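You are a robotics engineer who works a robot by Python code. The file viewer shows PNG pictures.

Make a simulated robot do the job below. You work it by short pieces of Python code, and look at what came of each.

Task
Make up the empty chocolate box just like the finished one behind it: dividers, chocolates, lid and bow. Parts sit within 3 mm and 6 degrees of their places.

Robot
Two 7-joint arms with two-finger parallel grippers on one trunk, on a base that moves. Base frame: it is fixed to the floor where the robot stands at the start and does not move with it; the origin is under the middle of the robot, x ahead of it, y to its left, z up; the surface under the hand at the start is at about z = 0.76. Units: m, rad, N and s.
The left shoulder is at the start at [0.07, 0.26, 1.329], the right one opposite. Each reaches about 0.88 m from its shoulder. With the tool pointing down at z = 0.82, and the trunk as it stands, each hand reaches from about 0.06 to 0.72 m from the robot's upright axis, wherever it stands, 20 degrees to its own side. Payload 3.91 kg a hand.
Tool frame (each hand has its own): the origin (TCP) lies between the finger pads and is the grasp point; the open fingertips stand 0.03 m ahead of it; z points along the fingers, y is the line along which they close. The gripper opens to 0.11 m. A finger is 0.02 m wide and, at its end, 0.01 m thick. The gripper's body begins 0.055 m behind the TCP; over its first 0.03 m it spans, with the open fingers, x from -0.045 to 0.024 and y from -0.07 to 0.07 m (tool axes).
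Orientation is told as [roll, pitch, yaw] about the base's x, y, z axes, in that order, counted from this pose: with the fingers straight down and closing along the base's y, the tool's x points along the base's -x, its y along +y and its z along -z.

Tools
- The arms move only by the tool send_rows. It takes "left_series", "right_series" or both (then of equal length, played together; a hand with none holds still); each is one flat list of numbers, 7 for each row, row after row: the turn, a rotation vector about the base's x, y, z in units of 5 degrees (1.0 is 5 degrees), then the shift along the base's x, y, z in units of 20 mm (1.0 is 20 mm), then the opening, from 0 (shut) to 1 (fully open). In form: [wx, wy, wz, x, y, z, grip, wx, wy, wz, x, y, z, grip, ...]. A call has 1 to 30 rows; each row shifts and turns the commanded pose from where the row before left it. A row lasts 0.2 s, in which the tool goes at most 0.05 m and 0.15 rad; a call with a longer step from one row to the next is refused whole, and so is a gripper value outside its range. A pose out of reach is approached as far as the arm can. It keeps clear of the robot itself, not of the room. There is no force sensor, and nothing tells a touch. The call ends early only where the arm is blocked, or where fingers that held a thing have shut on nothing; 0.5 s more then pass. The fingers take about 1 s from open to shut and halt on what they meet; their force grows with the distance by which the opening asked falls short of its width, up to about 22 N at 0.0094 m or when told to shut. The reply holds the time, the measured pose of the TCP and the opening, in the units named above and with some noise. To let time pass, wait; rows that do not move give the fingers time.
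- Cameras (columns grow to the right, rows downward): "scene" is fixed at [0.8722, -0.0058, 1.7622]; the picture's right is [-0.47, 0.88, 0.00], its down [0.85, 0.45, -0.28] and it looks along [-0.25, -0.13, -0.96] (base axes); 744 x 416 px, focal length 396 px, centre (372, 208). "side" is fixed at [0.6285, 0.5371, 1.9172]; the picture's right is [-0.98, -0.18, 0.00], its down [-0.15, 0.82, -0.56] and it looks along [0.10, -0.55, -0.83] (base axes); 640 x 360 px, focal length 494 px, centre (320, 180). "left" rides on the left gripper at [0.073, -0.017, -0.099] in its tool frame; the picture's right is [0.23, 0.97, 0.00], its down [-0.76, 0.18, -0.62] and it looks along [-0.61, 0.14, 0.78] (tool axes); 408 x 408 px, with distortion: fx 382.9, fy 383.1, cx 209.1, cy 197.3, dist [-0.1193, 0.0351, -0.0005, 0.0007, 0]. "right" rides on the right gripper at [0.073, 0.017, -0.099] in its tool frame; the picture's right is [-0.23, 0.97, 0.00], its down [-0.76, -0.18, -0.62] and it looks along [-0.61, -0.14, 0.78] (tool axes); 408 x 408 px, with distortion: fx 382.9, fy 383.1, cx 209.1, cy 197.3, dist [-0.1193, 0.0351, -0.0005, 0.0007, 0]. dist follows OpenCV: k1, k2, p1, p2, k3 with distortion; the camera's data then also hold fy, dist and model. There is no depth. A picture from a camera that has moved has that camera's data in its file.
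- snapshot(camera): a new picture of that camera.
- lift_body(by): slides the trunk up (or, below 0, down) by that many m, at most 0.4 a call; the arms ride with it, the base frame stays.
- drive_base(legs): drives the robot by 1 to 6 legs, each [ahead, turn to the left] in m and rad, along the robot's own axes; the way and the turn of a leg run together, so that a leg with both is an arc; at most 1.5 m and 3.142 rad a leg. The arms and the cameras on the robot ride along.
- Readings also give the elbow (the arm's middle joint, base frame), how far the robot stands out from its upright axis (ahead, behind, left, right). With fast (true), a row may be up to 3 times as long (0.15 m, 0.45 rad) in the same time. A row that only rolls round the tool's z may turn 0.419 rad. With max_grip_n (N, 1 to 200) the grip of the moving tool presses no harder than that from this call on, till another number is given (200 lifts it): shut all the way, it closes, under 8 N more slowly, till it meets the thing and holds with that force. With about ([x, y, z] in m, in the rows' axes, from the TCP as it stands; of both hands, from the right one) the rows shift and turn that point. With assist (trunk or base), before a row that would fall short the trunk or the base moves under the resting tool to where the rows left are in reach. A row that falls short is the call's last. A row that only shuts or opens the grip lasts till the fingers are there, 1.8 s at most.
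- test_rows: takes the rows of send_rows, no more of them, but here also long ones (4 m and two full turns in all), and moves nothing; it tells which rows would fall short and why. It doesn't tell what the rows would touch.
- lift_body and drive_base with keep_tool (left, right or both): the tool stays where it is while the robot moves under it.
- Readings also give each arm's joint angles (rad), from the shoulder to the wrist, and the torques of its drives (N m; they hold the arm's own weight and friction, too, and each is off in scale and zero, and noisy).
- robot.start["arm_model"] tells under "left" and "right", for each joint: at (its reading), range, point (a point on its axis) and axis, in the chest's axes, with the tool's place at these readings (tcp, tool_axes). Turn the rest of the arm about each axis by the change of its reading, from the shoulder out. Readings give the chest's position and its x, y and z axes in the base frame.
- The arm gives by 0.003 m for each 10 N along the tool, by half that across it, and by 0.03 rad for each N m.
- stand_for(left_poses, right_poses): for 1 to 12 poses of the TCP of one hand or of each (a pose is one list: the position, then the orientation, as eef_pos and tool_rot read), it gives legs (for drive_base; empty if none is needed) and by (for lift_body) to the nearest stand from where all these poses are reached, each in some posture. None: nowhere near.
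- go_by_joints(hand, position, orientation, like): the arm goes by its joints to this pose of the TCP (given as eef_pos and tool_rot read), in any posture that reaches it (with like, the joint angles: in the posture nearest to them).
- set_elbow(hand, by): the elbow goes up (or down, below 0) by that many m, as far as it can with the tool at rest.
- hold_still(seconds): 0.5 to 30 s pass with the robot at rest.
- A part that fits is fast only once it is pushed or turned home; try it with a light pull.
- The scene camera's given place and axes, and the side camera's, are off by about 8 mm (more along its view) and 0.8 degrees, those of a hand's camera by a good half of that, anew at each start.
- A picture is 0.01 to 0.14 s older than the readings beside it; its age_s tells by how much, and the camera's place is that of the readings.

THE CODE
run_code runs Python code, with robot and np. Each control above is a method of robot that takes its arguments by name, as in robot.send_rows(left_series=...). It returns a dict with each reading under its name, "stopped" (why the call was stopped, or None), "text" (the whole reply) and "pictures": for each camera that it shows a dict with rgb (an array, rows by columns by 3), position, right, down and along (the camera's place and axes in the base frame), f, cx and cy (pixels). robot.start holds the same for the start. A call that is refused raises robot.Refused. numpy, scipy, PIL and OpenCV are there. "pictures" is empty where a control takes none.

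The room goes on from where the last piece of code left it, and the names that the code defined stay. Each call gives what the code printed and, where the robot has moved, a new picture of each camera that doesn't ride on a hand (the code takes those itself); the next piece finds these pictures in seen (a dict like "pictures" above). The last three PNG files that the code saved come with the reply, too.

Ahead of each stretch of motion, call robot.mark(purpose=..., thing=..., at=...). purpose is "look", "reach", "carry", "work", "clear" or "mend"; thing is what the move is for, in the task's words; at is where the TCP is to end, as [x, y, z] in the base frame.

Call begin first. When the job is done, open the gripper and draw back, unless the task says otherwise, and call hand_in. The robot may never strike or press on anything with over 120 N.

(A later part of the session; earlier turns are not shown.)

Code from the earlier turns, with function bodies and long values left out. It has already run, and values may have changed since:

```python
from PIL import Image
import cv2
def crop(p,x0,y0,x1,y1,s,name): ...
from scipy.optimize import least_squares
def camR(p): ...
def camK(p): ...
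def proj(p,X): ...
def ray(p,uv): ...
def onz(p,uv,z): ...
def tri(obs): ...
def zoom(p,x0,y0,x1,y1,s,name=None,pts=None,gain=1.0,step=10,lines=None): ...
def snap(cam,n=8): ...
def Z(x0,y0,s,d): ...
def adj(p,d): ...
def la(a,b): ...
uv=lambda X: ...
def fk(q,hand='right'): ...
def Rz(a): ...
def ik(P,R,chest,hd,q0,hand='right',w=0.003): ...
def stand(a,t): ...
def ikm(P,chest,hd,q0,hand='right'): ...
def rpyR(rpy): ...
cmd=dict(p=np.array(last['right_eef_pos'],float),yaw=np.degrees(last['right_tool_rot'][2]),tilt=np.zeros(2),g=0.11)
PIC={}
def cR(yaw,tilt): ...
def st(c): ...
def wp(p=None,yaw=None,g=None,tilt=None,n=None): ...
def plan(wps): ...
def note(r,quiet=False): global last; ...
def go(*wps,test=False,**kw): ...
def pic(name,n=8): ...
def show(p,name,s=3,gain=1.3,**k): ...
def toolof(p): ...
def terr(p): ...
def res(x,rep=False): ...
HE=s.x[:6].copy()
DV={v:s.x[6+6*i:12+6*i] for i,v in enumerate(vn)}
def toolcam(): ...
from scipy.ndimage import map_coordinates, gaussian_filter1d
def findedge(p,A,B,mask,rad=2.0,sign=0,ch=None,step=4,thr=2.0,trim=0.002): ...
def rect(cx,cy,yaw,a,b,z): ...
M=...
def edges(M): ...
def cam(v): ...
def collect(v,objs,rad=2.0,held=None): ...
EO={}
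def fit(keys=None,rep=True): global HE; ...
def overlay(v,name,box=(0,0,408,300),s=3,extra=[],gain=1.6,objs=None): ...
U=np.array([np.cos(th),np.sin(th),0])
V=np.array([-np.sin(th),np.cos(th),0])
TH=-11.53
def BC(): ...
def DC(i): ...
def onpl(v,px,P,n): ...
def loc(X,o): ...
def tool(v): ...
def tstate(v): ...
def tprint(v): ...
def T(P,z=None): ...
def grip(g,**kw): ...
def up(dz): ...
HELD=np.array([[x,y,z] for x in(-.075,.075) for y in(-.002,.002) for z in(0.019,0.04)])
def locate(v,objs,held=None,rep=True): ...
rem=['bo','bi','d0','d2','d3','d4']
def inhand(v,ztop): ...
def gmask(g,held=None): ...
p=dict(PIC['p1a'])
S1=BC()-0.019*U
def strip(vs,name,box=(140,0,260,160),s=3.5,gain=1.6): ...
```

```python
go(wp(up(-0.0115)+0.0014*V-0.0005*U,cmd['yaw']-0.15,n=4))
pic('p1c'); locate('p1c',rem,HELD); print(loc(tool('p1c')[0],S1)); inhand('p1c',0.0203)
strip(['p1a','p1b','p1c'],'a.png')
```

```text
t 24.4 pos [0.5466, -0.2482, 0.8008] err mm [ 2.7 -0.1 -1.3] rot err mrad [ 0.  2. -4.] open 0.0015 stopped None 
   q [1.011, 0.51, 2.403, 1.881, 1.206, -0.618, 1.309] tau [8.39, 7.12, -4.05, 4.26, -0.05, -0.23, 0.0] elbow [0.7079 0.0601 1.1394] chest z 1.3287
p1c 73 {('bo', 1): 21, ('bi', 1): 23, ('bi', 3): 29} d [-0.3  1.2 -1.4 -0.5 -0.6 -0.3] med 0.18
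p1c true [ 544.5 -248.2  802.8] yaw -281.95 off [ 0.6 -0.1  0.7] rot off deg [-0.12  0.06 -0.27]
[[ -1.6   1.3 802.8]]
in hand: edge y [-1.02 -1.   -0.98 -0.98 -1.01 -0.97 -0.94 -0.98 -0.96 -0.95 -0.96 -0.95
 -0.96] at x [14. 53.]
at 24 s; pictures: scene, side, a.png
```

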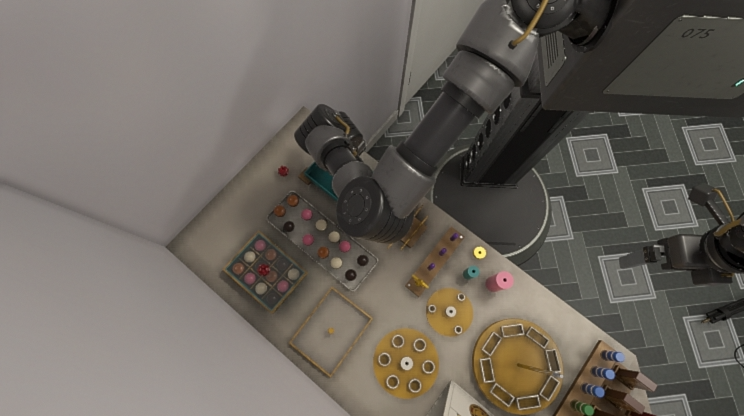

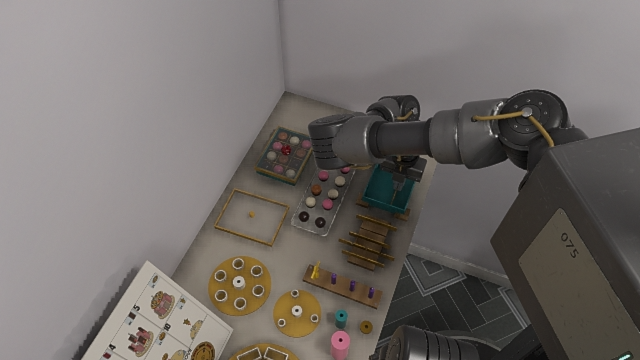

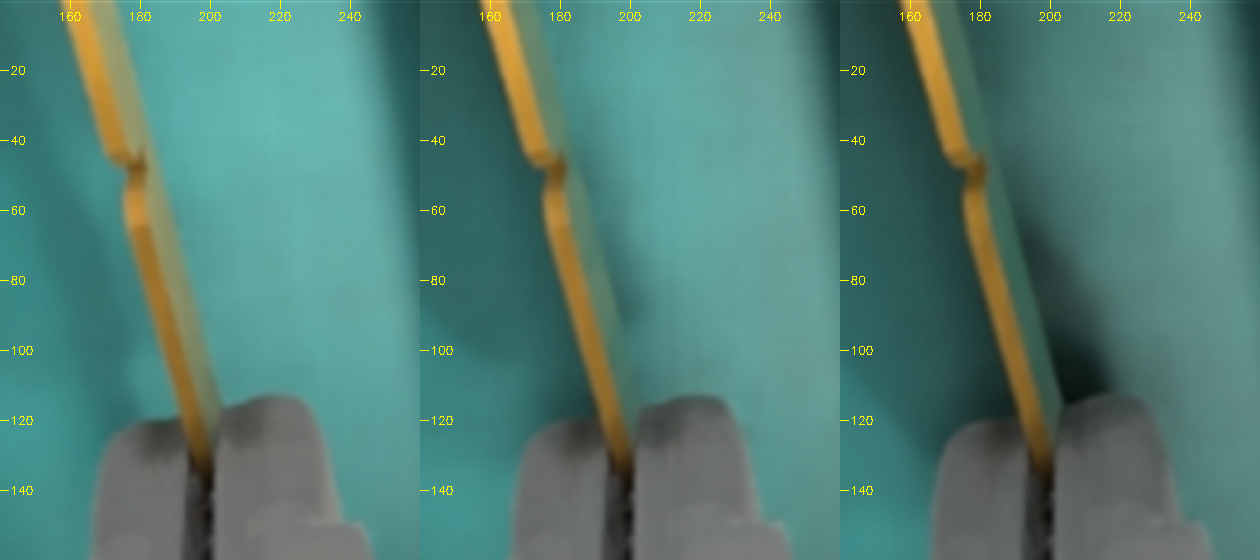

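```python
DV['p1c']=np.zeros(6); tprint('p1c'); print(loc(tool('p1c')[0],S1)); overlay('p1c','a.png',objs=rem); _=overlay('p1b','b.png',objs=rem)
_=zoom(snap('side'),325,135,435,235,8,'c.png',gain=1.8)
```

```text
p1c true [ 544.2 -248.1  800.9] yaw -281.94 off [ 0.2 -0.  -1.2] rot off deg [-0.13  0.1  -0.26]
[[ -1.9   1.3 800.9]]
at 24 s; pictures: a.png, b.png, c.png
```

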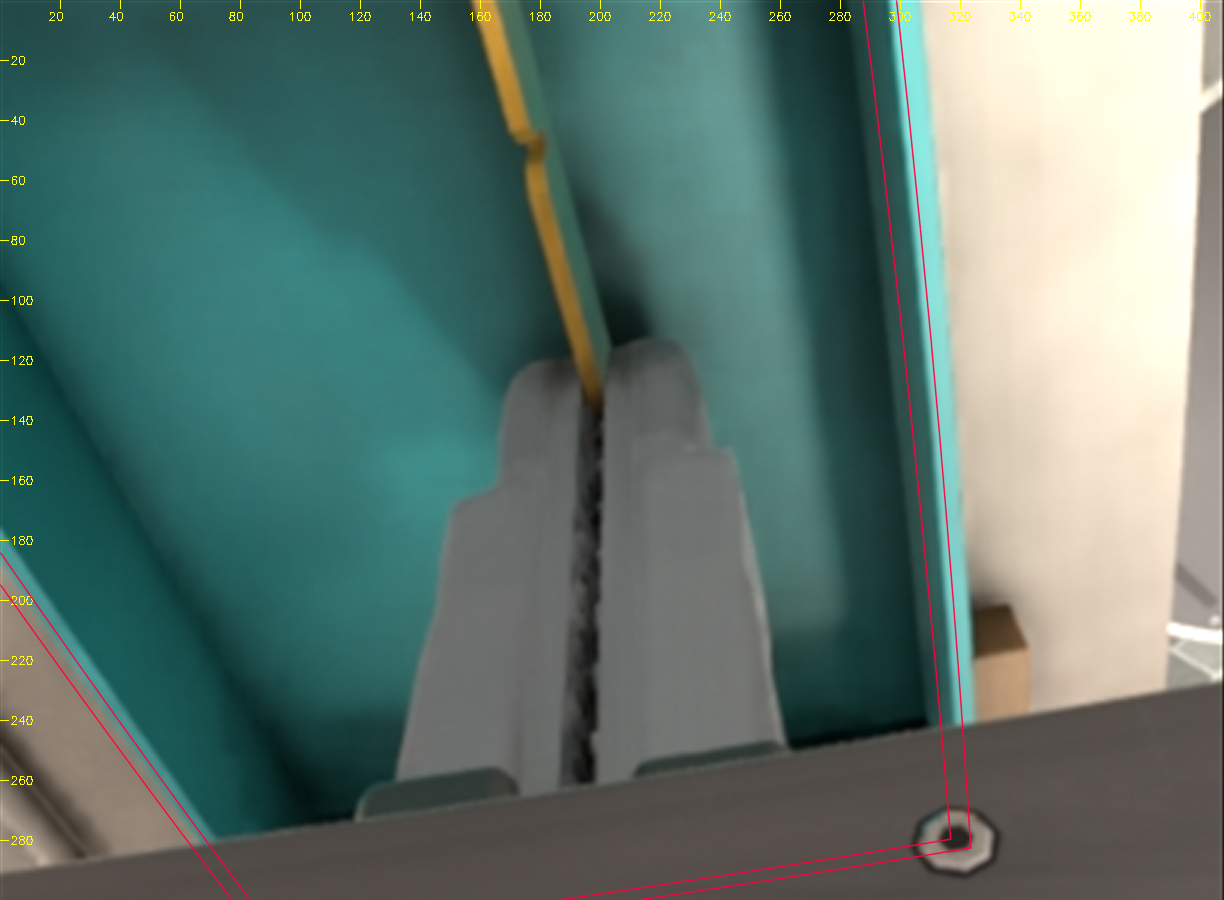

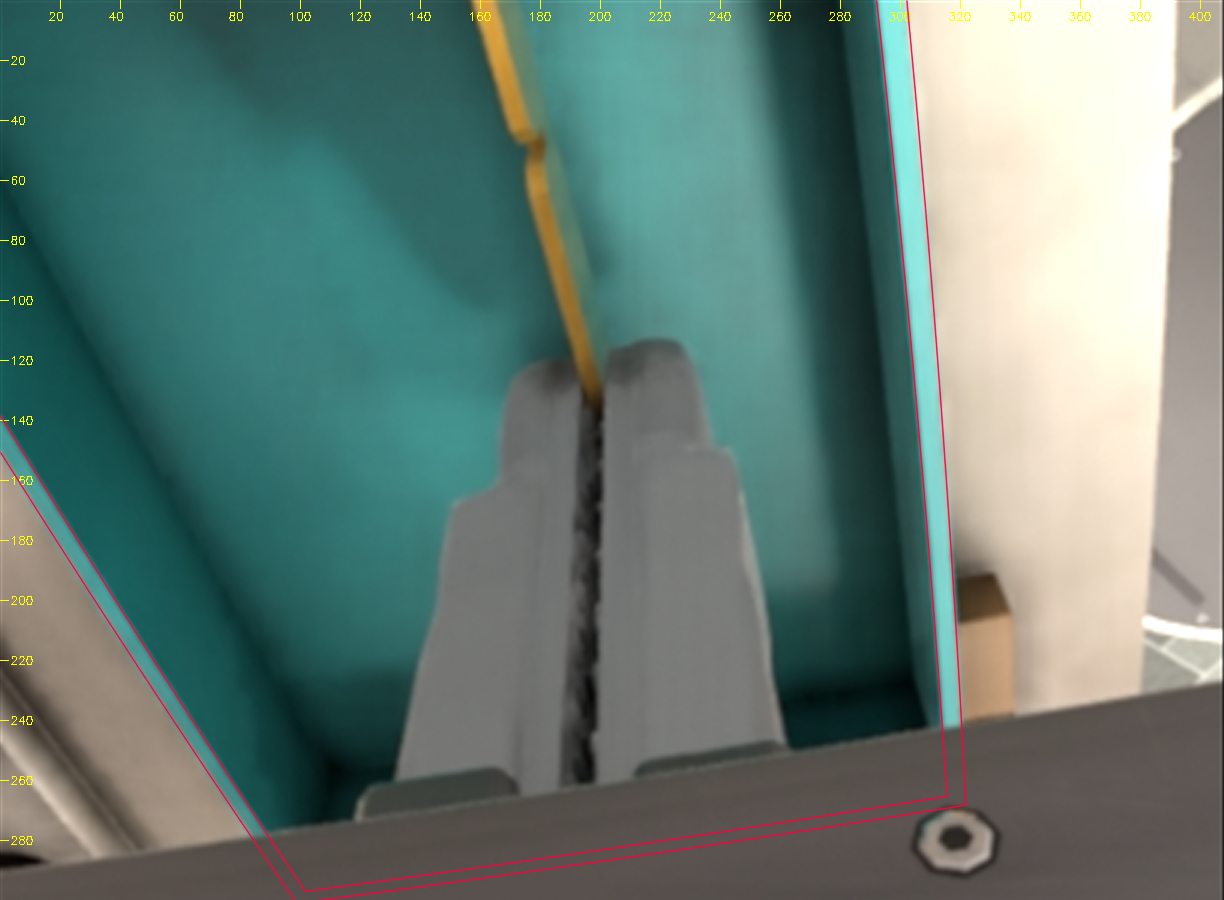

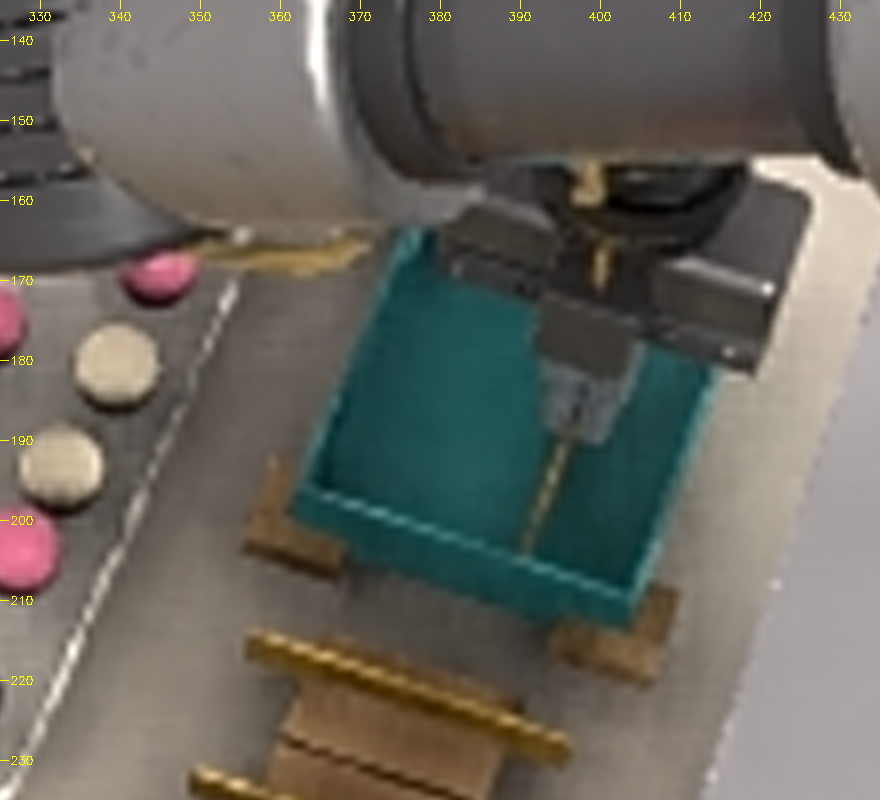

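```python
go(wp(up(-0.0012)-0.0006*V+0.0007*U,cmd['yaw']+0.15,n=2))
pic('p1d',3); tprint('p1d'); print(loc(tool('p1d')[0],S1))
robot.mark(purpose='clear',thing='first long divider',at=(S1+[0,0,0.845]).tolist())
grip(0.016)
pic('p1e'); tprint('p1e'); inhand('p1e',0.0203)
strip(['p1c','p1d','p1e'],'a.png'); show(PIC['p1e'],'b.png',gain=2)
```

```text
t 25.2 pos [0.5467, -0.2491, 0.8003] err mm [ 2.2 -0.3 -0.6] rot err mrad [2. 1. 1.] open 0.0015 stopped None 
   q [1.007, 0.513, 2.405, 1.874, 1.21, -0.614, 1.302] tau [8.45, 6.74, -4.32, 3.0, -0.17, -0.32, -0.17] elbow [0.7065 0.0543 1.1382] chest z 1.3288
p1d true [ 545.9 -248.5  800.7] yaw -281.54 off [ 1.4  0.3 -0.2] rot off deg [ 0.17  0.06 -0.01]
[[-2.000e-01  1.300e+00  8.007e+02]]
t 25.7 pos [0.5467, -0.2497, 0.7993] err mm [ 2.2 -0.9 -1.6] rot err mrad [2. 1. 1.] open 0.0153 stopped None 
   q [1.005, 0.513, 2.407, 1.871, 1.208, -0.614, 1.306] tau [8.83, 7.12, -4.24, 4.67, -0.03, -0.24, -0.02] elbow [0.709  0.0565 1.1395] chest z 1.3287
p1e true [ 545.3 -249.3  798.6] yaw -281.48 off [ 0.8 -0.5 -2.3] rot off deg [0.17 0.08 0.05]
in hand: edge y [-1.07 -1.   -1.01 -1.02 -1.   -0.97 -0.98 -0.99 -0.94 -0.94 -0.95 -0.95
 -0.95] at x [14. 53.]
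at 26 s; pictures: scene, side, a.png, b.png
```

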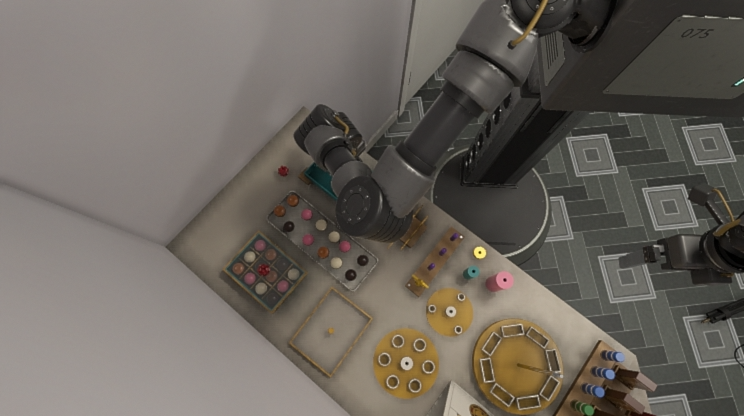

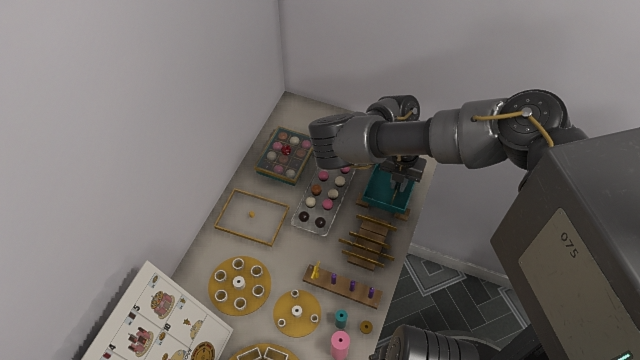

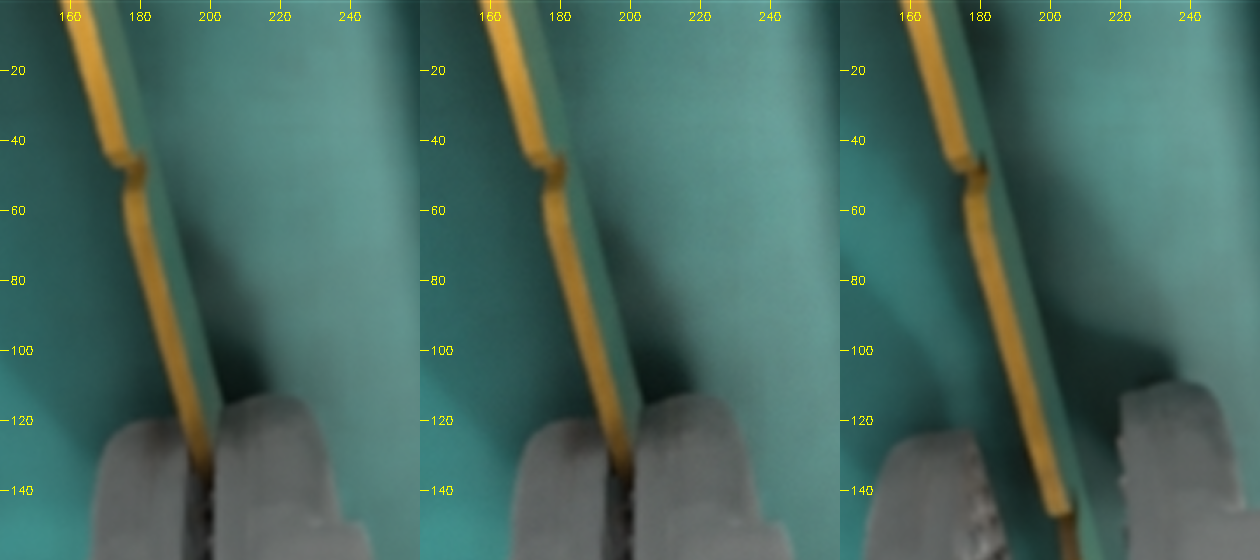

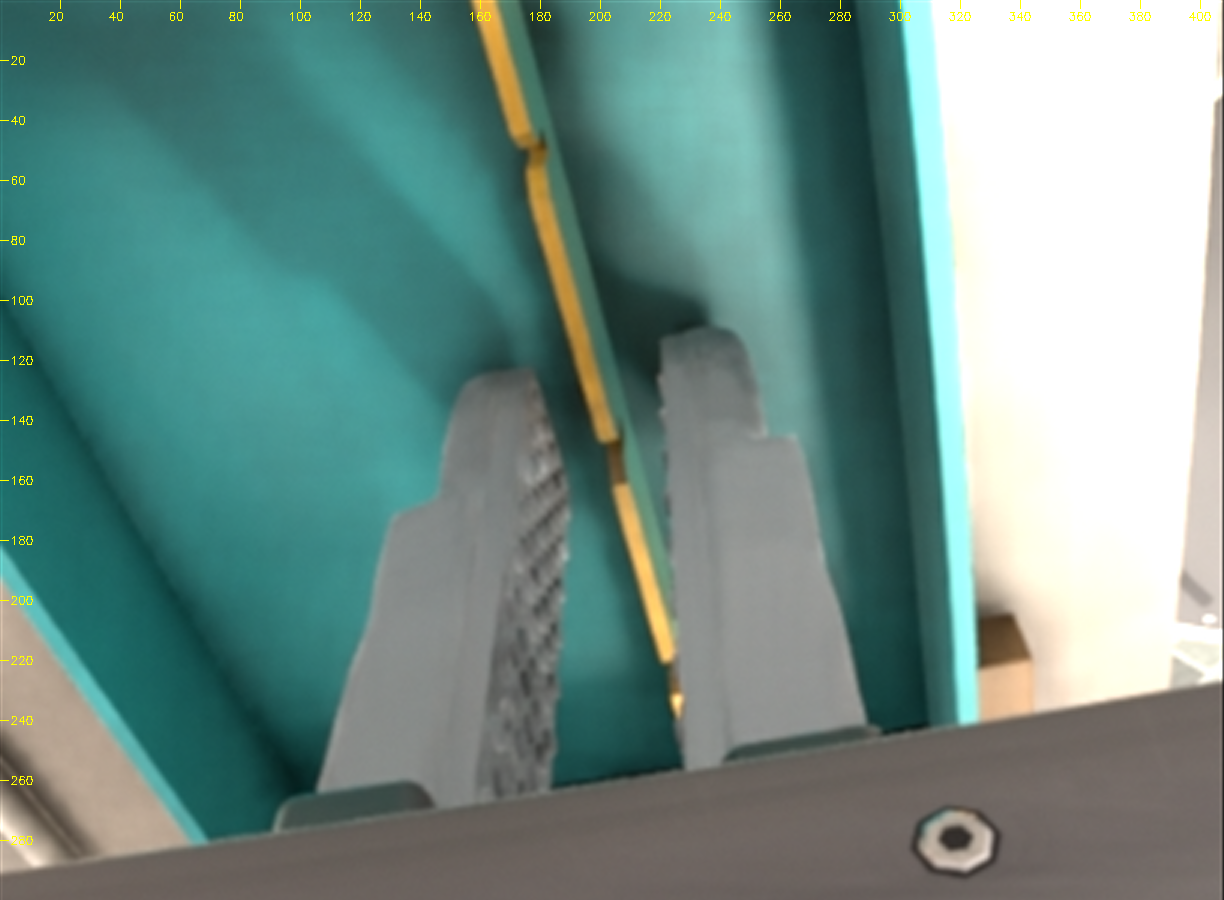

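```python
OFF=np.array([0.0015,-0.0002,-0.0015]); TH=-11.5
robot.mark(purpose='reach',thing='second long divider',at=(DC(3)+[0,0,0.8035]).tolist())
go(wp(up(0.03),n=3),wp(T(0.5*(S1+DC(3)),0.855),TH-225,n=7),wp(T(DC(3),0.826),TH-180,n=7),wp(T(DC(3),0.8035),n=4),wp(n=1))
rem=['d0','d2','d3','d4']
pic('g3a'); locate('g3a',rem); print(loc(tool('g3a')[0],DC(3))); _=overlay('g3a','a.png')
```

```text
t 30.4 pos [0.6097, -0.0414, 0.8038] err mm [ 3.6 -1.1 -1.2] rot err mrad [-2.  4. -2.] open 0.0153 stopped None 
   q [1.171, -0.188, 2.264, 2.059, 1.037, -0.695, 0.398] tau [14.92, 0.28, -3.2, 4.09, -0.08, -0.23, -0.04] elbow [0.6198 0.3037 1.1639] chest z 1.3283
g3a 150 {} d [ 0.4 -0.5 -0.5  0.2 -0.1  0.6] med 0.29
g3a true [608.2 -40.5 804.2] yaw -191.72 off [ 2.  -0.1 -0.8] rot off deg [-0.1   0.08 -0.22]
[[5.000e-01 2.000e-01 8.042e+02]]
at 30 s; pictures: scene, side, a.png
```

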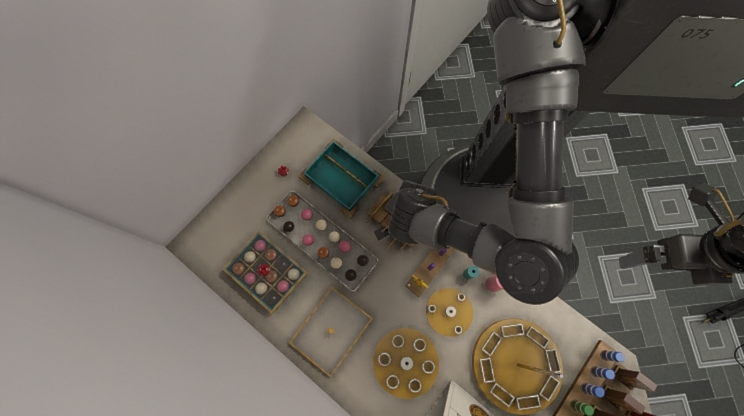

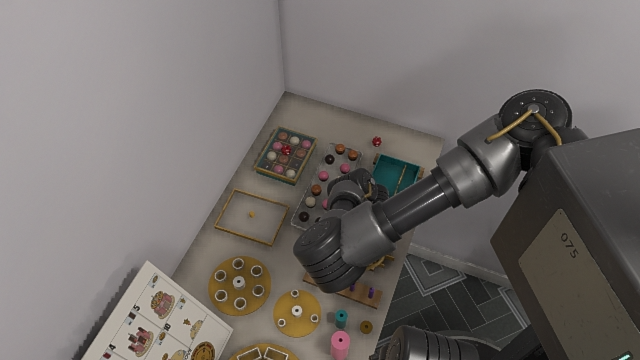

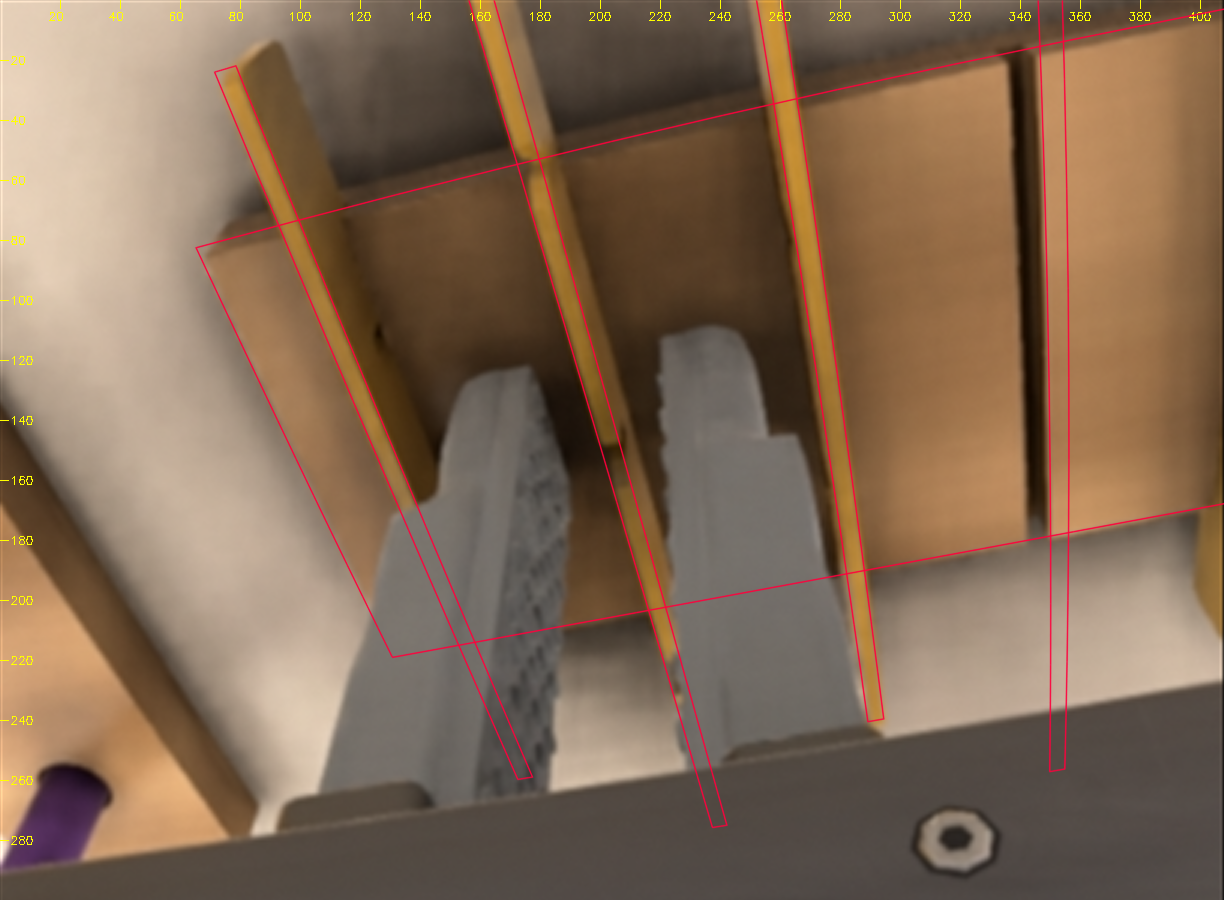

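```python
def boxfit(v,held=None,rads=(7,4,2,2),name='a.png',zfree=False):
    """box pose as seen in this view (the box has play in its blocks)"""
    ks=['bx','by','byaw']; m0=np.array([M[k] for k in ks]); DV[v]=np.zeros(6)
    for rad in rads:
        O_=collect(v,['bo','bi'],rad,held); O=np.vstack(list(O_.values())); w=np.concatenate([np.full(len(o),min(1,np.sqrt(8/len(o)))) for o in O_.values()])
        def f(x):
            E=edges({**M,**dict(zip(ks,x[:3]))}); X=np.vstack([E[k][0]+np.outer(o[:,0],E[k][1]-E[k][0]) for k,o in O_.items()])
            z=((proj(adj(PIC[v],x[3:]+HE),X)-O[:,1:3])*O[:,3:5]).sum(1)/0.3
            return np.r_[w*z/(1+z*z/2)**0.25,(x[:3]-m0)/[.002,.002,.02],x[3:]/np.array([.0004]*3+[.001]*3)]
        s=least_squares(f,np.r_[[M[k] for k in ks],DV[v]],x_scale=1e-3); M.update(zip(ks,s.x[:3])); DV[v]=s.x[3:]
    P,dp,e=tstate(v)
    print(v,{k[0]+str(k[1]):len(o) for k,o in O_.items()},'med',round(np.median(np.abs(s.fun[:-9]/w))*0.3,2),'box',np.round(BC()[:2]*1000,1),round(np.degrees(M['byaw']),2)); tprint(v)
    print('   tool in box',bloc(P),'tip',bloc(P+0.03*tool(v)[1][:,2]),'yaw rel',round(PIC[v]['cmd'][3]+e[2]-np.degrees(M['byaw']),2))
    if name: overlay(v,name,objs=['bo','bi'])
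    return O_
def bax():
    a=M['byaw']; return np.array([np.cos(a),np.sin(a),0]),np.array([-np.sin(a),np.cos(a),0])
def bloc(X):
    u,v=bax(); X=np.atleast_2d(X)-BC(); return np.round(np.c_[X@u,X@v,X[:,2]]*1000,1)
def BP(a,b,z=0):
    u,v=bax(); return BC()+a*u+b*v+[0,0,z]
np.set_printoptions(suppress=True,linewidth=160)
grip(0); pic('g3b',4); locate('g3b',['d0','d2','d4'],HELD); print(loc(tool('g3b')[0],DC(3)))
S2=BP(0.019,0)
robot.mark(purpose='carry',thing='second long divider',at=(S2+[0,0,0.801]).tolist())
go(wp(up(0.012),n=2),wp(up(0.036),n=2),wp(T(0.5*(DC(3)+S2),0.858),TH-225,n=7),wp(T(S2,0.844),TH-270,n=7),wp(T(S2,0.833),n=3),wp(n=1))
pic('p3a'); boxfit('p3a',HELD); inhand('p3a',0.0208); strip(['p1a','g3b','p3a'],'b.png')
```

```text
t 31.0 pos [0.6099, -0.0414, 0.8037] err mm [ 3.8 -1.1 -1.3] rot err mrad [-2.  4. -2.] open 0.0016 stopped None 
   q [1.169, -0.188, 2.264, 2.058, 1.037, -0.695, 0.4] tau [15.2, 0.78, -3.15, 4.63, 0.05, -0.21, -0.05] elbow [0.6198 0.3037 1.1639] chest z 1.3283
g3b 126 {} d [ 0.5 -0.7  0.2  0.8 -0.3  0. ] med 0.24
g3b true [608.2 -40.4 803.3] yaw -191.69 off [ 2.1 -0.  -1.7] rot off deg [-0.09  0.03 -0.19]
[[  0.5   0.3 803.3]]
t 35.8 pos [0.5833, -0.2582, 0.8323] err mm [ 1.8 -1.1 -2.2] rot err mrad [ 3. -1. -2.] open 0.0017 stopped None 
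   q [1.126, 0.525, 2.295, 1.887, 1.225, -0.51, 1.319] tau [10.33, 5.83, -4.44, 3.31, -0.03, -0.2, -0.05] elbow [0.7266 0.0605 1.1767] chest z 1.3289
p3a {'bo1': 36, 'bo2': 14, 'bo3': 45, 'bi1': 34, 'bi2': 24, 'bi3': 44} med 0.13 box [ 564.9 -253.4] -11.6
p3a true [ 584.3 -258.9  832.6] yaw -281.66 off [ 2.8 -1.8 -1.9] rot off deg [ 0.24 -0.   -0.16]
   tool in box [[ 20.1  -1.5 832.6]] tip [[ 20.   -1.4 802.6]] yaw rel -270.06
in hand: edge y [-1.03 -0.97 -0.93 -0.94 -1.   -0.96 -0.95 -0.96 -0.96 -0.93 -0.95 -0.97 -0.94] at x [14. 53.]
at 36 s; pictures: scene, side, a.png, b.png
```

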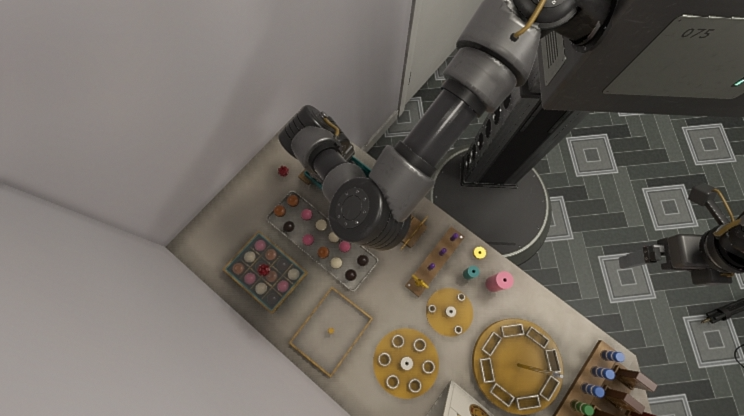

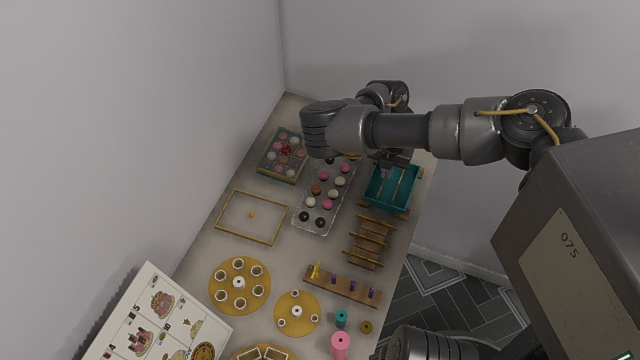

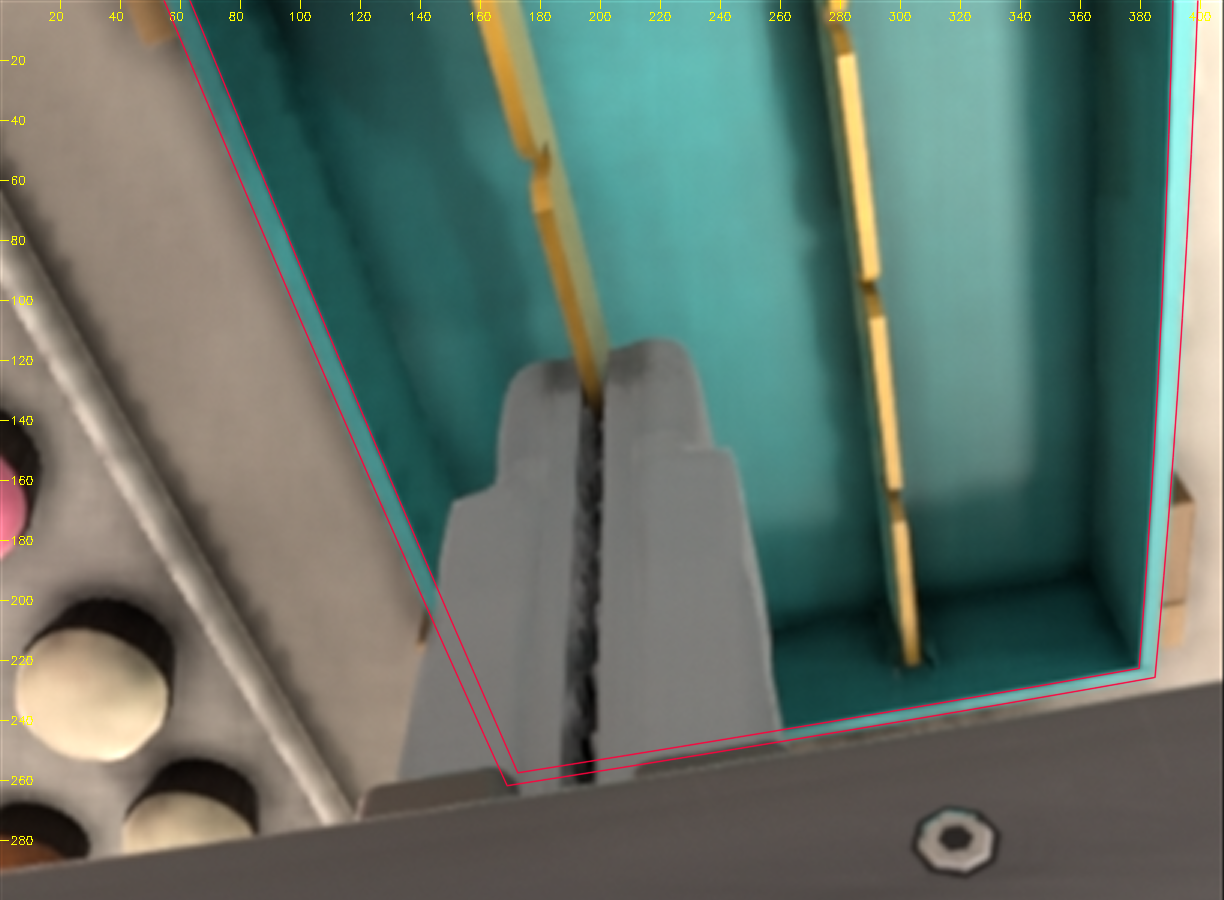

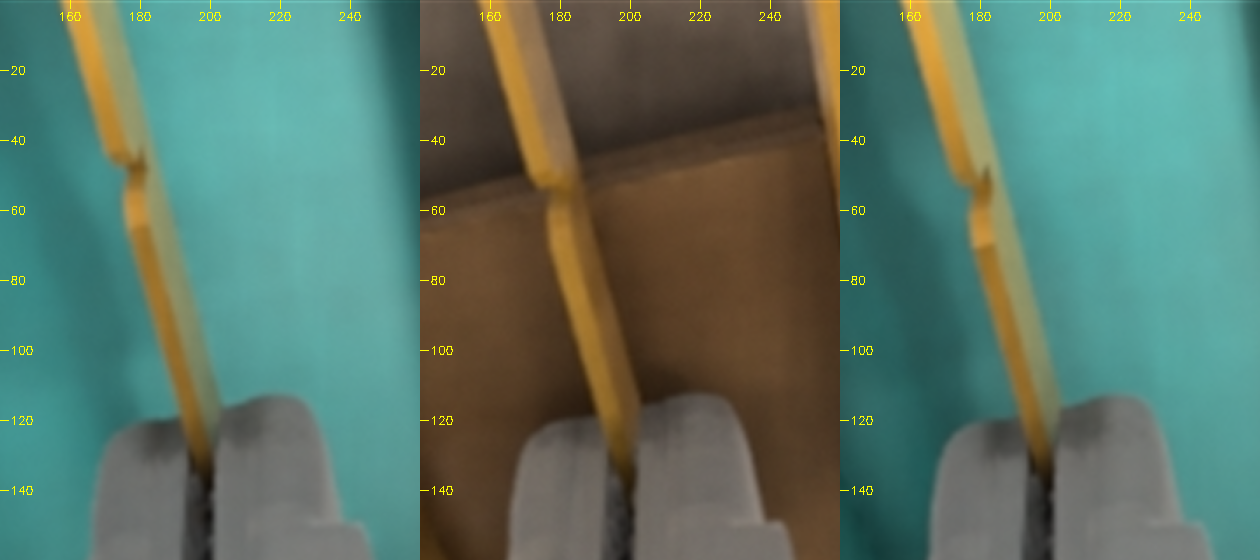

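```python
def along(p,A,B,n=400):
    X=np.linspace(A,B,n); q=proj(p,X); return X,np.stack([map_coordinates(p['f32'][:,:,k],[q[:,1],q[:,0]],order=1,mode='constant') for k in range(3)],1)
def ortho(p,o,a,b,ra,rb,s=8,gain=1.6,grid=10):
    """rectified picture on the plane through o with axes a (right), b (down); ranges in mm"""
    ia=np.arange(ra[0],ra[1],1/s); ib=np.arange(rb[0],rb[1],1/s); A,B=np.meshgrid(ia,ib)
    X=np.array(o)+A.reshape(-1,1)/1000*np.array(a)+B.reshape(-1,1)/1000*np.array(b); q=proj(p,X).reshape(*A.shape,2).astype(np.float32)
    im=np.clip(cv2.remap(p['f32'].astype(np.float32),q[...,0],q[...,1],cv2.INTER_CUBIC)*gain,0,255).astype(np.uint8)
    for t in range(int(np.ceil(ra[0]/grid))*grid,int(ra[1]),grid):
        x=int((t-ra[0])*s); cv2.line(im,(x,0),(x,8),(255,255,255),1); cv2.putText(im,str(t),(x-10,20),0,0.38,(255,255,255),1)
    for t in range(int(np.ceil(rb[0]/grid))*grid,int(rb[1]),grid):
        y=int((t-rb[0])*s); cv2.line(im,(0,y),(8,y),(255,255,255),1); cv2.putText(im,str(t),(10,y+4),0,0.38,(255,255,255),1)
    return im
def marks(im,ra,rb,s,va=(),vb=()):
    for t in va: x=int(round((t-ra[0])*s)); im[::3,x]=(255,0,0)
    for t in vb: y=int(round((t-rb[0])*s)); im[y,::3]=(255,0,0)
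    return im
def tcam(v): tc=toolcam(); tc['f32']=PIC[v]['f32']; return tc
ra=(-80,80); rb=(-10,10); u,v=bax()
ims=[marks(ortho(tcam(k),[0,0,0.0203],[-1,0,0],[0,1,0],ra,rb),ra,rb,8,(-38,0,38),(0,)) for k in('g1a','p1a','g3a','p3a')]
ims.append(marks(ortho(cam('p3a'),BP(-0.019,0,0.7803),v,-u,ra,rb),ra,rb,8,(-38,0,38,74.7),(0,)))
Image.fromarray(np.vstack(ims)).save('a.png')
```

```text
at 36 s; pictures: a.png
```

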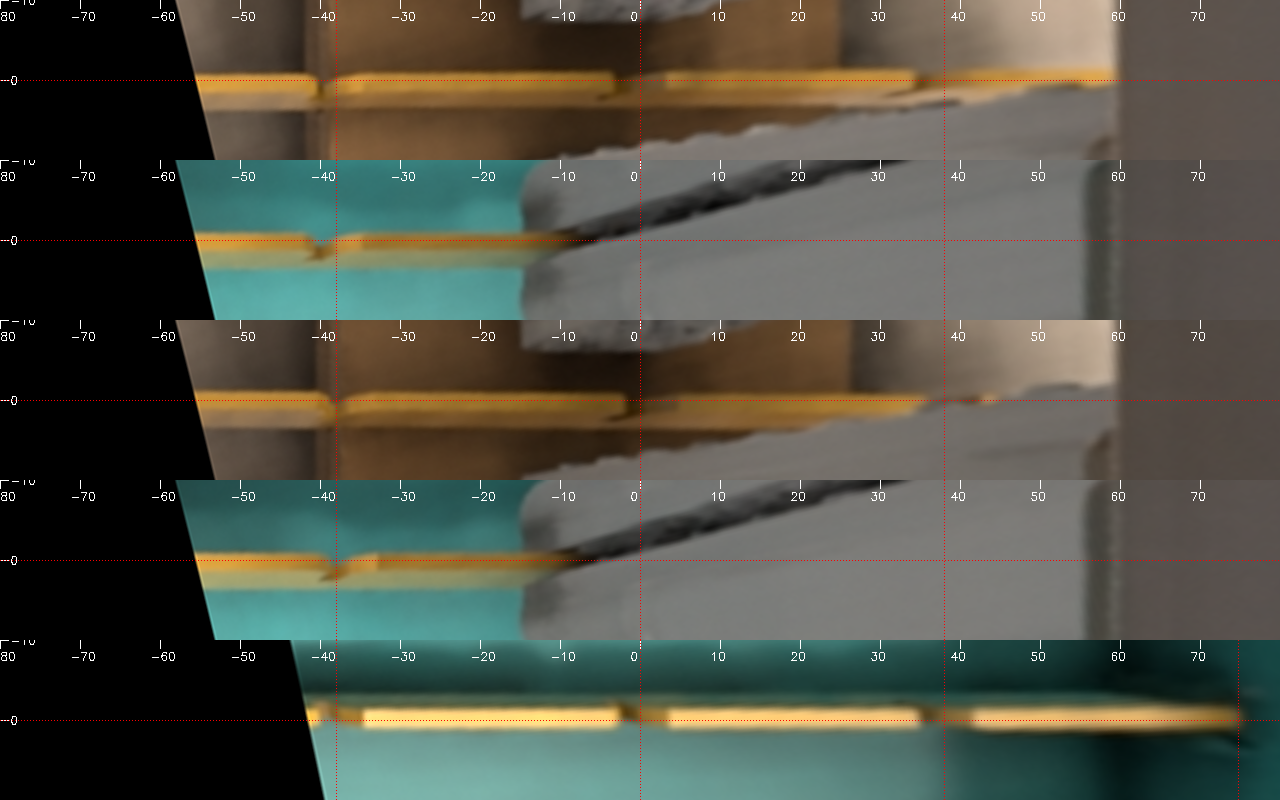

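```python
go(wp(up(-0.007)-0.0004*U-0.0003*V,n=3))
pic('p3b',6); boxfit('p3b',HELD,name=None)
def ihs(ks,name='b.png',z=0.0203,va=(-38,0,38),extra=[]): Image.fromarray(np.vstack([marks(ortho(tcam(k),[0,0,z],[-1,0,0],[0,1,0],(-80,80),(-10,10)),(-80,80),(-10,10),8,va,(0,)) for k in ks]+extra)).save(name)
ihs(['p3a','p3b'])
```

```text
t 36.7 pos [0.5839, -0.2576, 0.8257] err mm [ 2.9 -0.3 -1.8] rot err mrad [ 3. -1. -2.] open 0.0017 stopped None 
   q [1.114, 0.522, 2.309, 1.869, 1.213, -0.518, 1.34] tau [9.42, 6.23, -4.2, 2.76, -0.06, -0.21, -0.04] elbow [0.7231 0.0618 1.171 ] chest z 1.3289
p3b {'bo1': 37, 'bo3': 36, 'bi1': 34, 'bi3': 44} med 0.15 box [ 564.1 -253.2] -11.43
p3b true [ 583.4 -257.3  826.3] yaw -281.59 off [ 2.3 -0.  -1.2] rot off deg [ 0.21 -0.02 -0.09]
   tool in box [[ 19.8  -0.2 826.3]] tip [[ 19.7  -0.1 796.3]] yaw rel -270.16
at 37 s; pictures: scene, side, b.png
```

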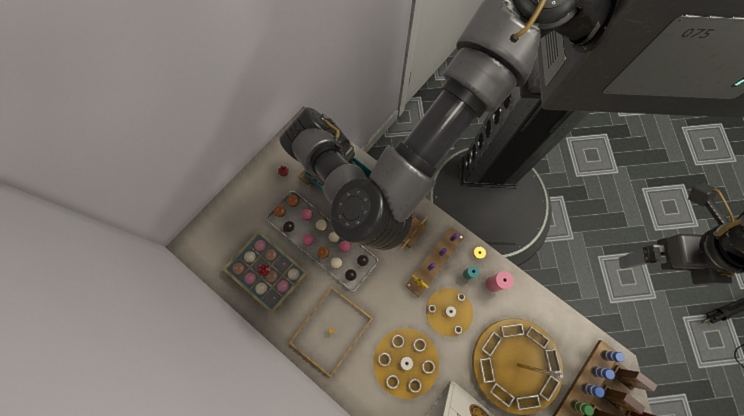

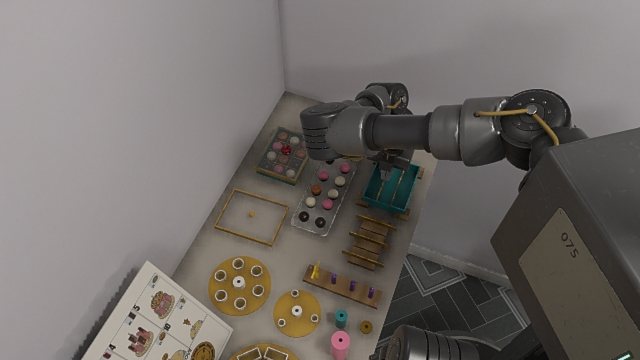

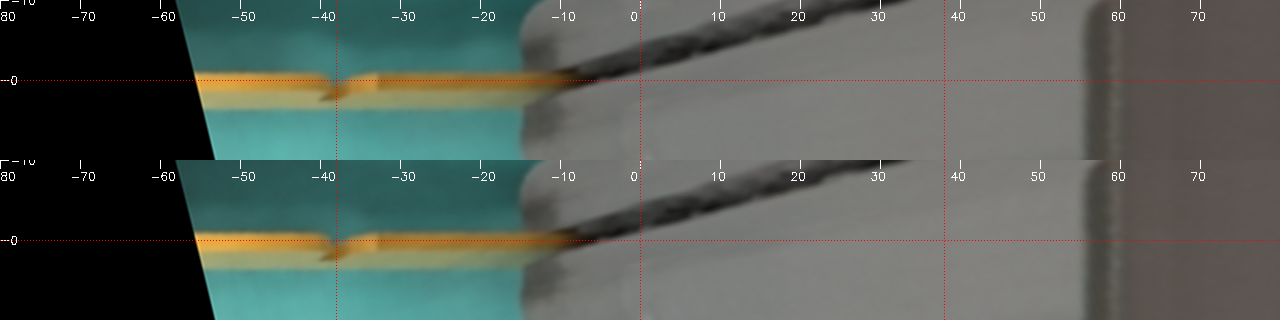

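```python
go(wp(up(-0.003)-0.0002*U-0.001*V,n=2),wp(up(-0.015)-0.0002*U-0.001*V,n=4))
pic('p3c',6); boxfit('p3c',HELD,name=None); ihs(['p3b','p3c'])
```

```text
t 38.4 pos [0.5841, -0.2596, 0.811] err mm [ 3.4 -1.3 -1.5] rot err mrad [ 3. -1. -2.] open 0.0017 stopped None 
   q [1.08, 0.515, 2.339, 1.824, 1.182, -0.532, 1.386] tau [9.77, 6.71, -4.02, 2.95, -0.01, -0.05, -0.06] elbow [0.7201 0.0619 1.1594] chest z 1.3289
p3c {'bo1': 39, 'bi1': 36, 'bi3': 14} med 0.16 box [ 563.2 -253.1] -11.57
p3c true [ 581.8 -258.7  810.9] yaw -281.6 off [ 1.1 -0.4 -1.6] rot off deg [ 0.12 -0.01 -0.1 ]
   tool in box [[ 19.3  -1.8 810.9]] tip [[ 19.3  -1.7 780.9]] yaw rel -270.03
at 38 s; pictures: scene, side, b.png
```

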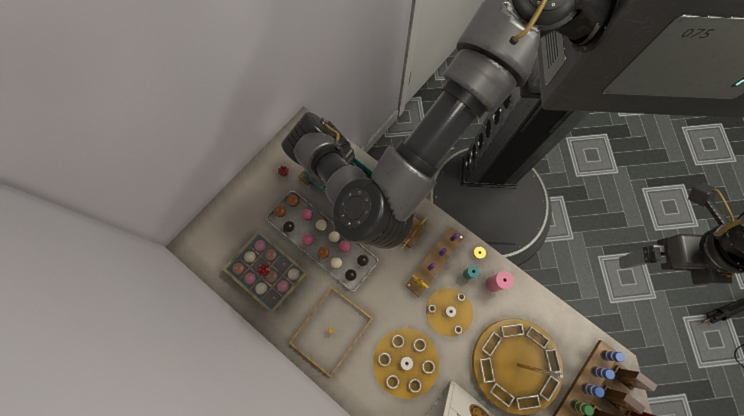

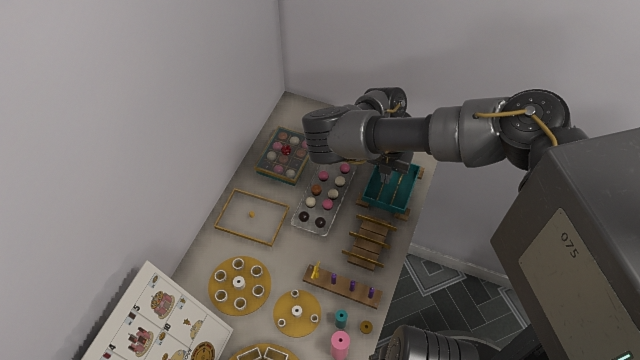

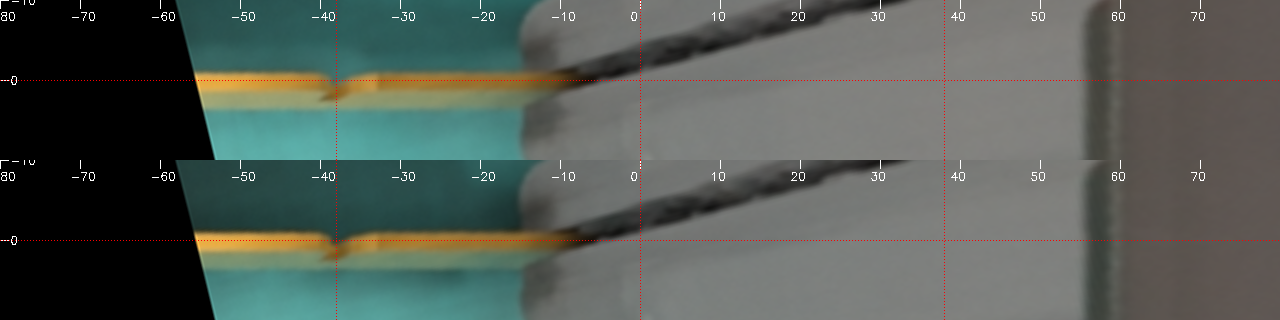

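```python
go(wp(up(-0.0113)+0.0004*U+0.0002*V,n=4))
pic('p3d',4); tprint('p3d'); print(bloc(tool('p3d')[0]))
if tool('p3d')[0][2]<0.8018:
    robot.mark(purpose='clear',thing='second long divider',at=(S2+[0,0,0.845]).tolist())
    grip(0.016); pic('p3e',4)
    robot.mark(purpose='reach',thing='first short divider',at=(DC(0)+[0,0,0.8035]).tolist())
    go(wp(up(0.028),n=3),wp(T(0.8*S2+0.2*DC(0),0.855),TH-250,n=4))
    pic('p3f'); boxfit('p3f'); u,v=bax(); ra=(-85,85); rb=(-30,30)
    ihs(['p3c','p3d','p3e'],extra=[marks(ortho(cam('p3f'),BP(0,0,0.7803),v,-u,(-80,80),rb),(-80,80),rb,8,(-38,0,38,74.7),(-19,19))])
```

```text
t 39.5 pos [0.5837, -0.2598, 0.8009] err mm [ 2.6 -1.6 -0.3] rot err mrad [ 1. -0. -2.] open 0.0017 stopped None 
   q [1.059, 0.508, 2.358, 1.789, 1.157, -0.541, 1.422] tau [9.64, 7.57, -3.56, 2.29, 0.35, 0.02, -0.08] elbow [0.7178 0.0626 1.1513] chest z 1.3289
p3d true [ 582.6 -258.6  802.2] yaw -281.56 off [ 1.5 -0.5  1. ] rot off deg [ 0.1   0.01 -0.06]
[[ 20.   -1.5 802.2]]
at 39 s; pictures: scene, side
```

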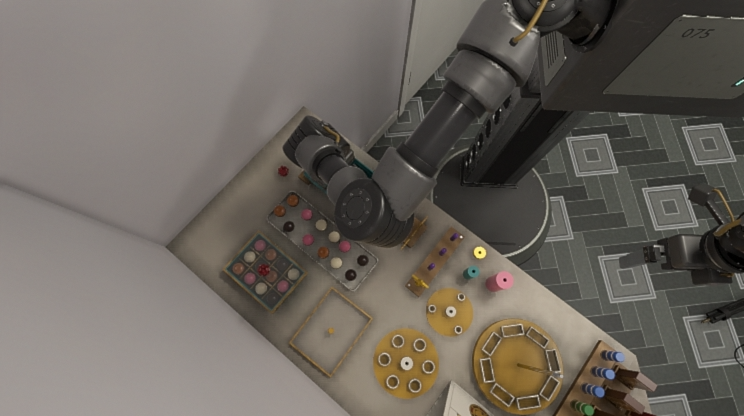

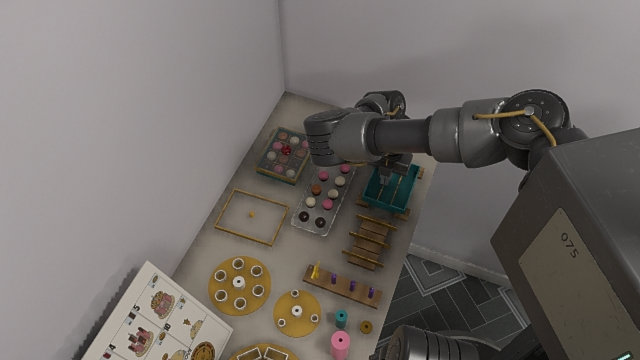

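```python
robot.mark(purpose='clear',thing='second long divider',at=(S2+[0,0,0.845]).tolist())
grip(0.016); pic('p3e',4)
go(wp(up(0.028),n=3),wp(T(0.8*S2+0.2*DC(0),0.855),TH-250,n=4))
pic('p3f'); boxfit('p3f'); u,v=bax(); rb=(-30,30)
ihs(['p3c','p3d','p3e'],extra=[marks(ortho(cam('p3f'),BP(0,0,0.7807),v,-u,(-80,80),rb),(-80,80),rb,8,(-38,0,38,74.7),(-19,19))])
```

```text
t 40.0 pos [0.5831, -0.2592, 0.7997] err mm [ 2.  -1.  -1.5] rot err mrad [ 1. -0. -2.] open 0.0164 stopped None 
   q [1.058, 0.506, 2.361, 1.789, 1.154, -0.543, 1.426] tau [9.66, 7.65, -4.54, 3.47, 0.15, -0.02, -0.13] elbow [0.7176 0.0645 1.1502] chest z 1.3288
t 41.9 pos [0.5853, -0.2325, 0.8553] err mm [ 2.2 -2.2 -1.2] rot err mrad [-3. -1.  2.] open 0.0164 stopped None 
   q [1.211, 0.492, 2.276, 2.018, 1.218, -0.51, 0.904] tau [11.73, 5.7, -4.11, 3.05, 0.01, -0.07, -0.01] elbow [0.7337 0.0825 1.1979] chest z 1.3289
p3f {'bo1': 37, 'bo2': 13, 'bo3': 44, 'bi1': 36, 'bi2': 13, 'bi3': 42} med 0.13 box [ 564.2 -253.9] -11.55
p3f true [ 584.6 -232.5  854.6] yaw -261.47 off [ 1.5 -2.2 -1.9] rot off deg [-0.18 -0.02  0.03]
   tool in box [[ 15.7  25.1 854.6]] tip [[ 15.7  25.  824.6]] yaw rel -249.92
at 42 s; pictures: scene, side, a.png, b.png
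```

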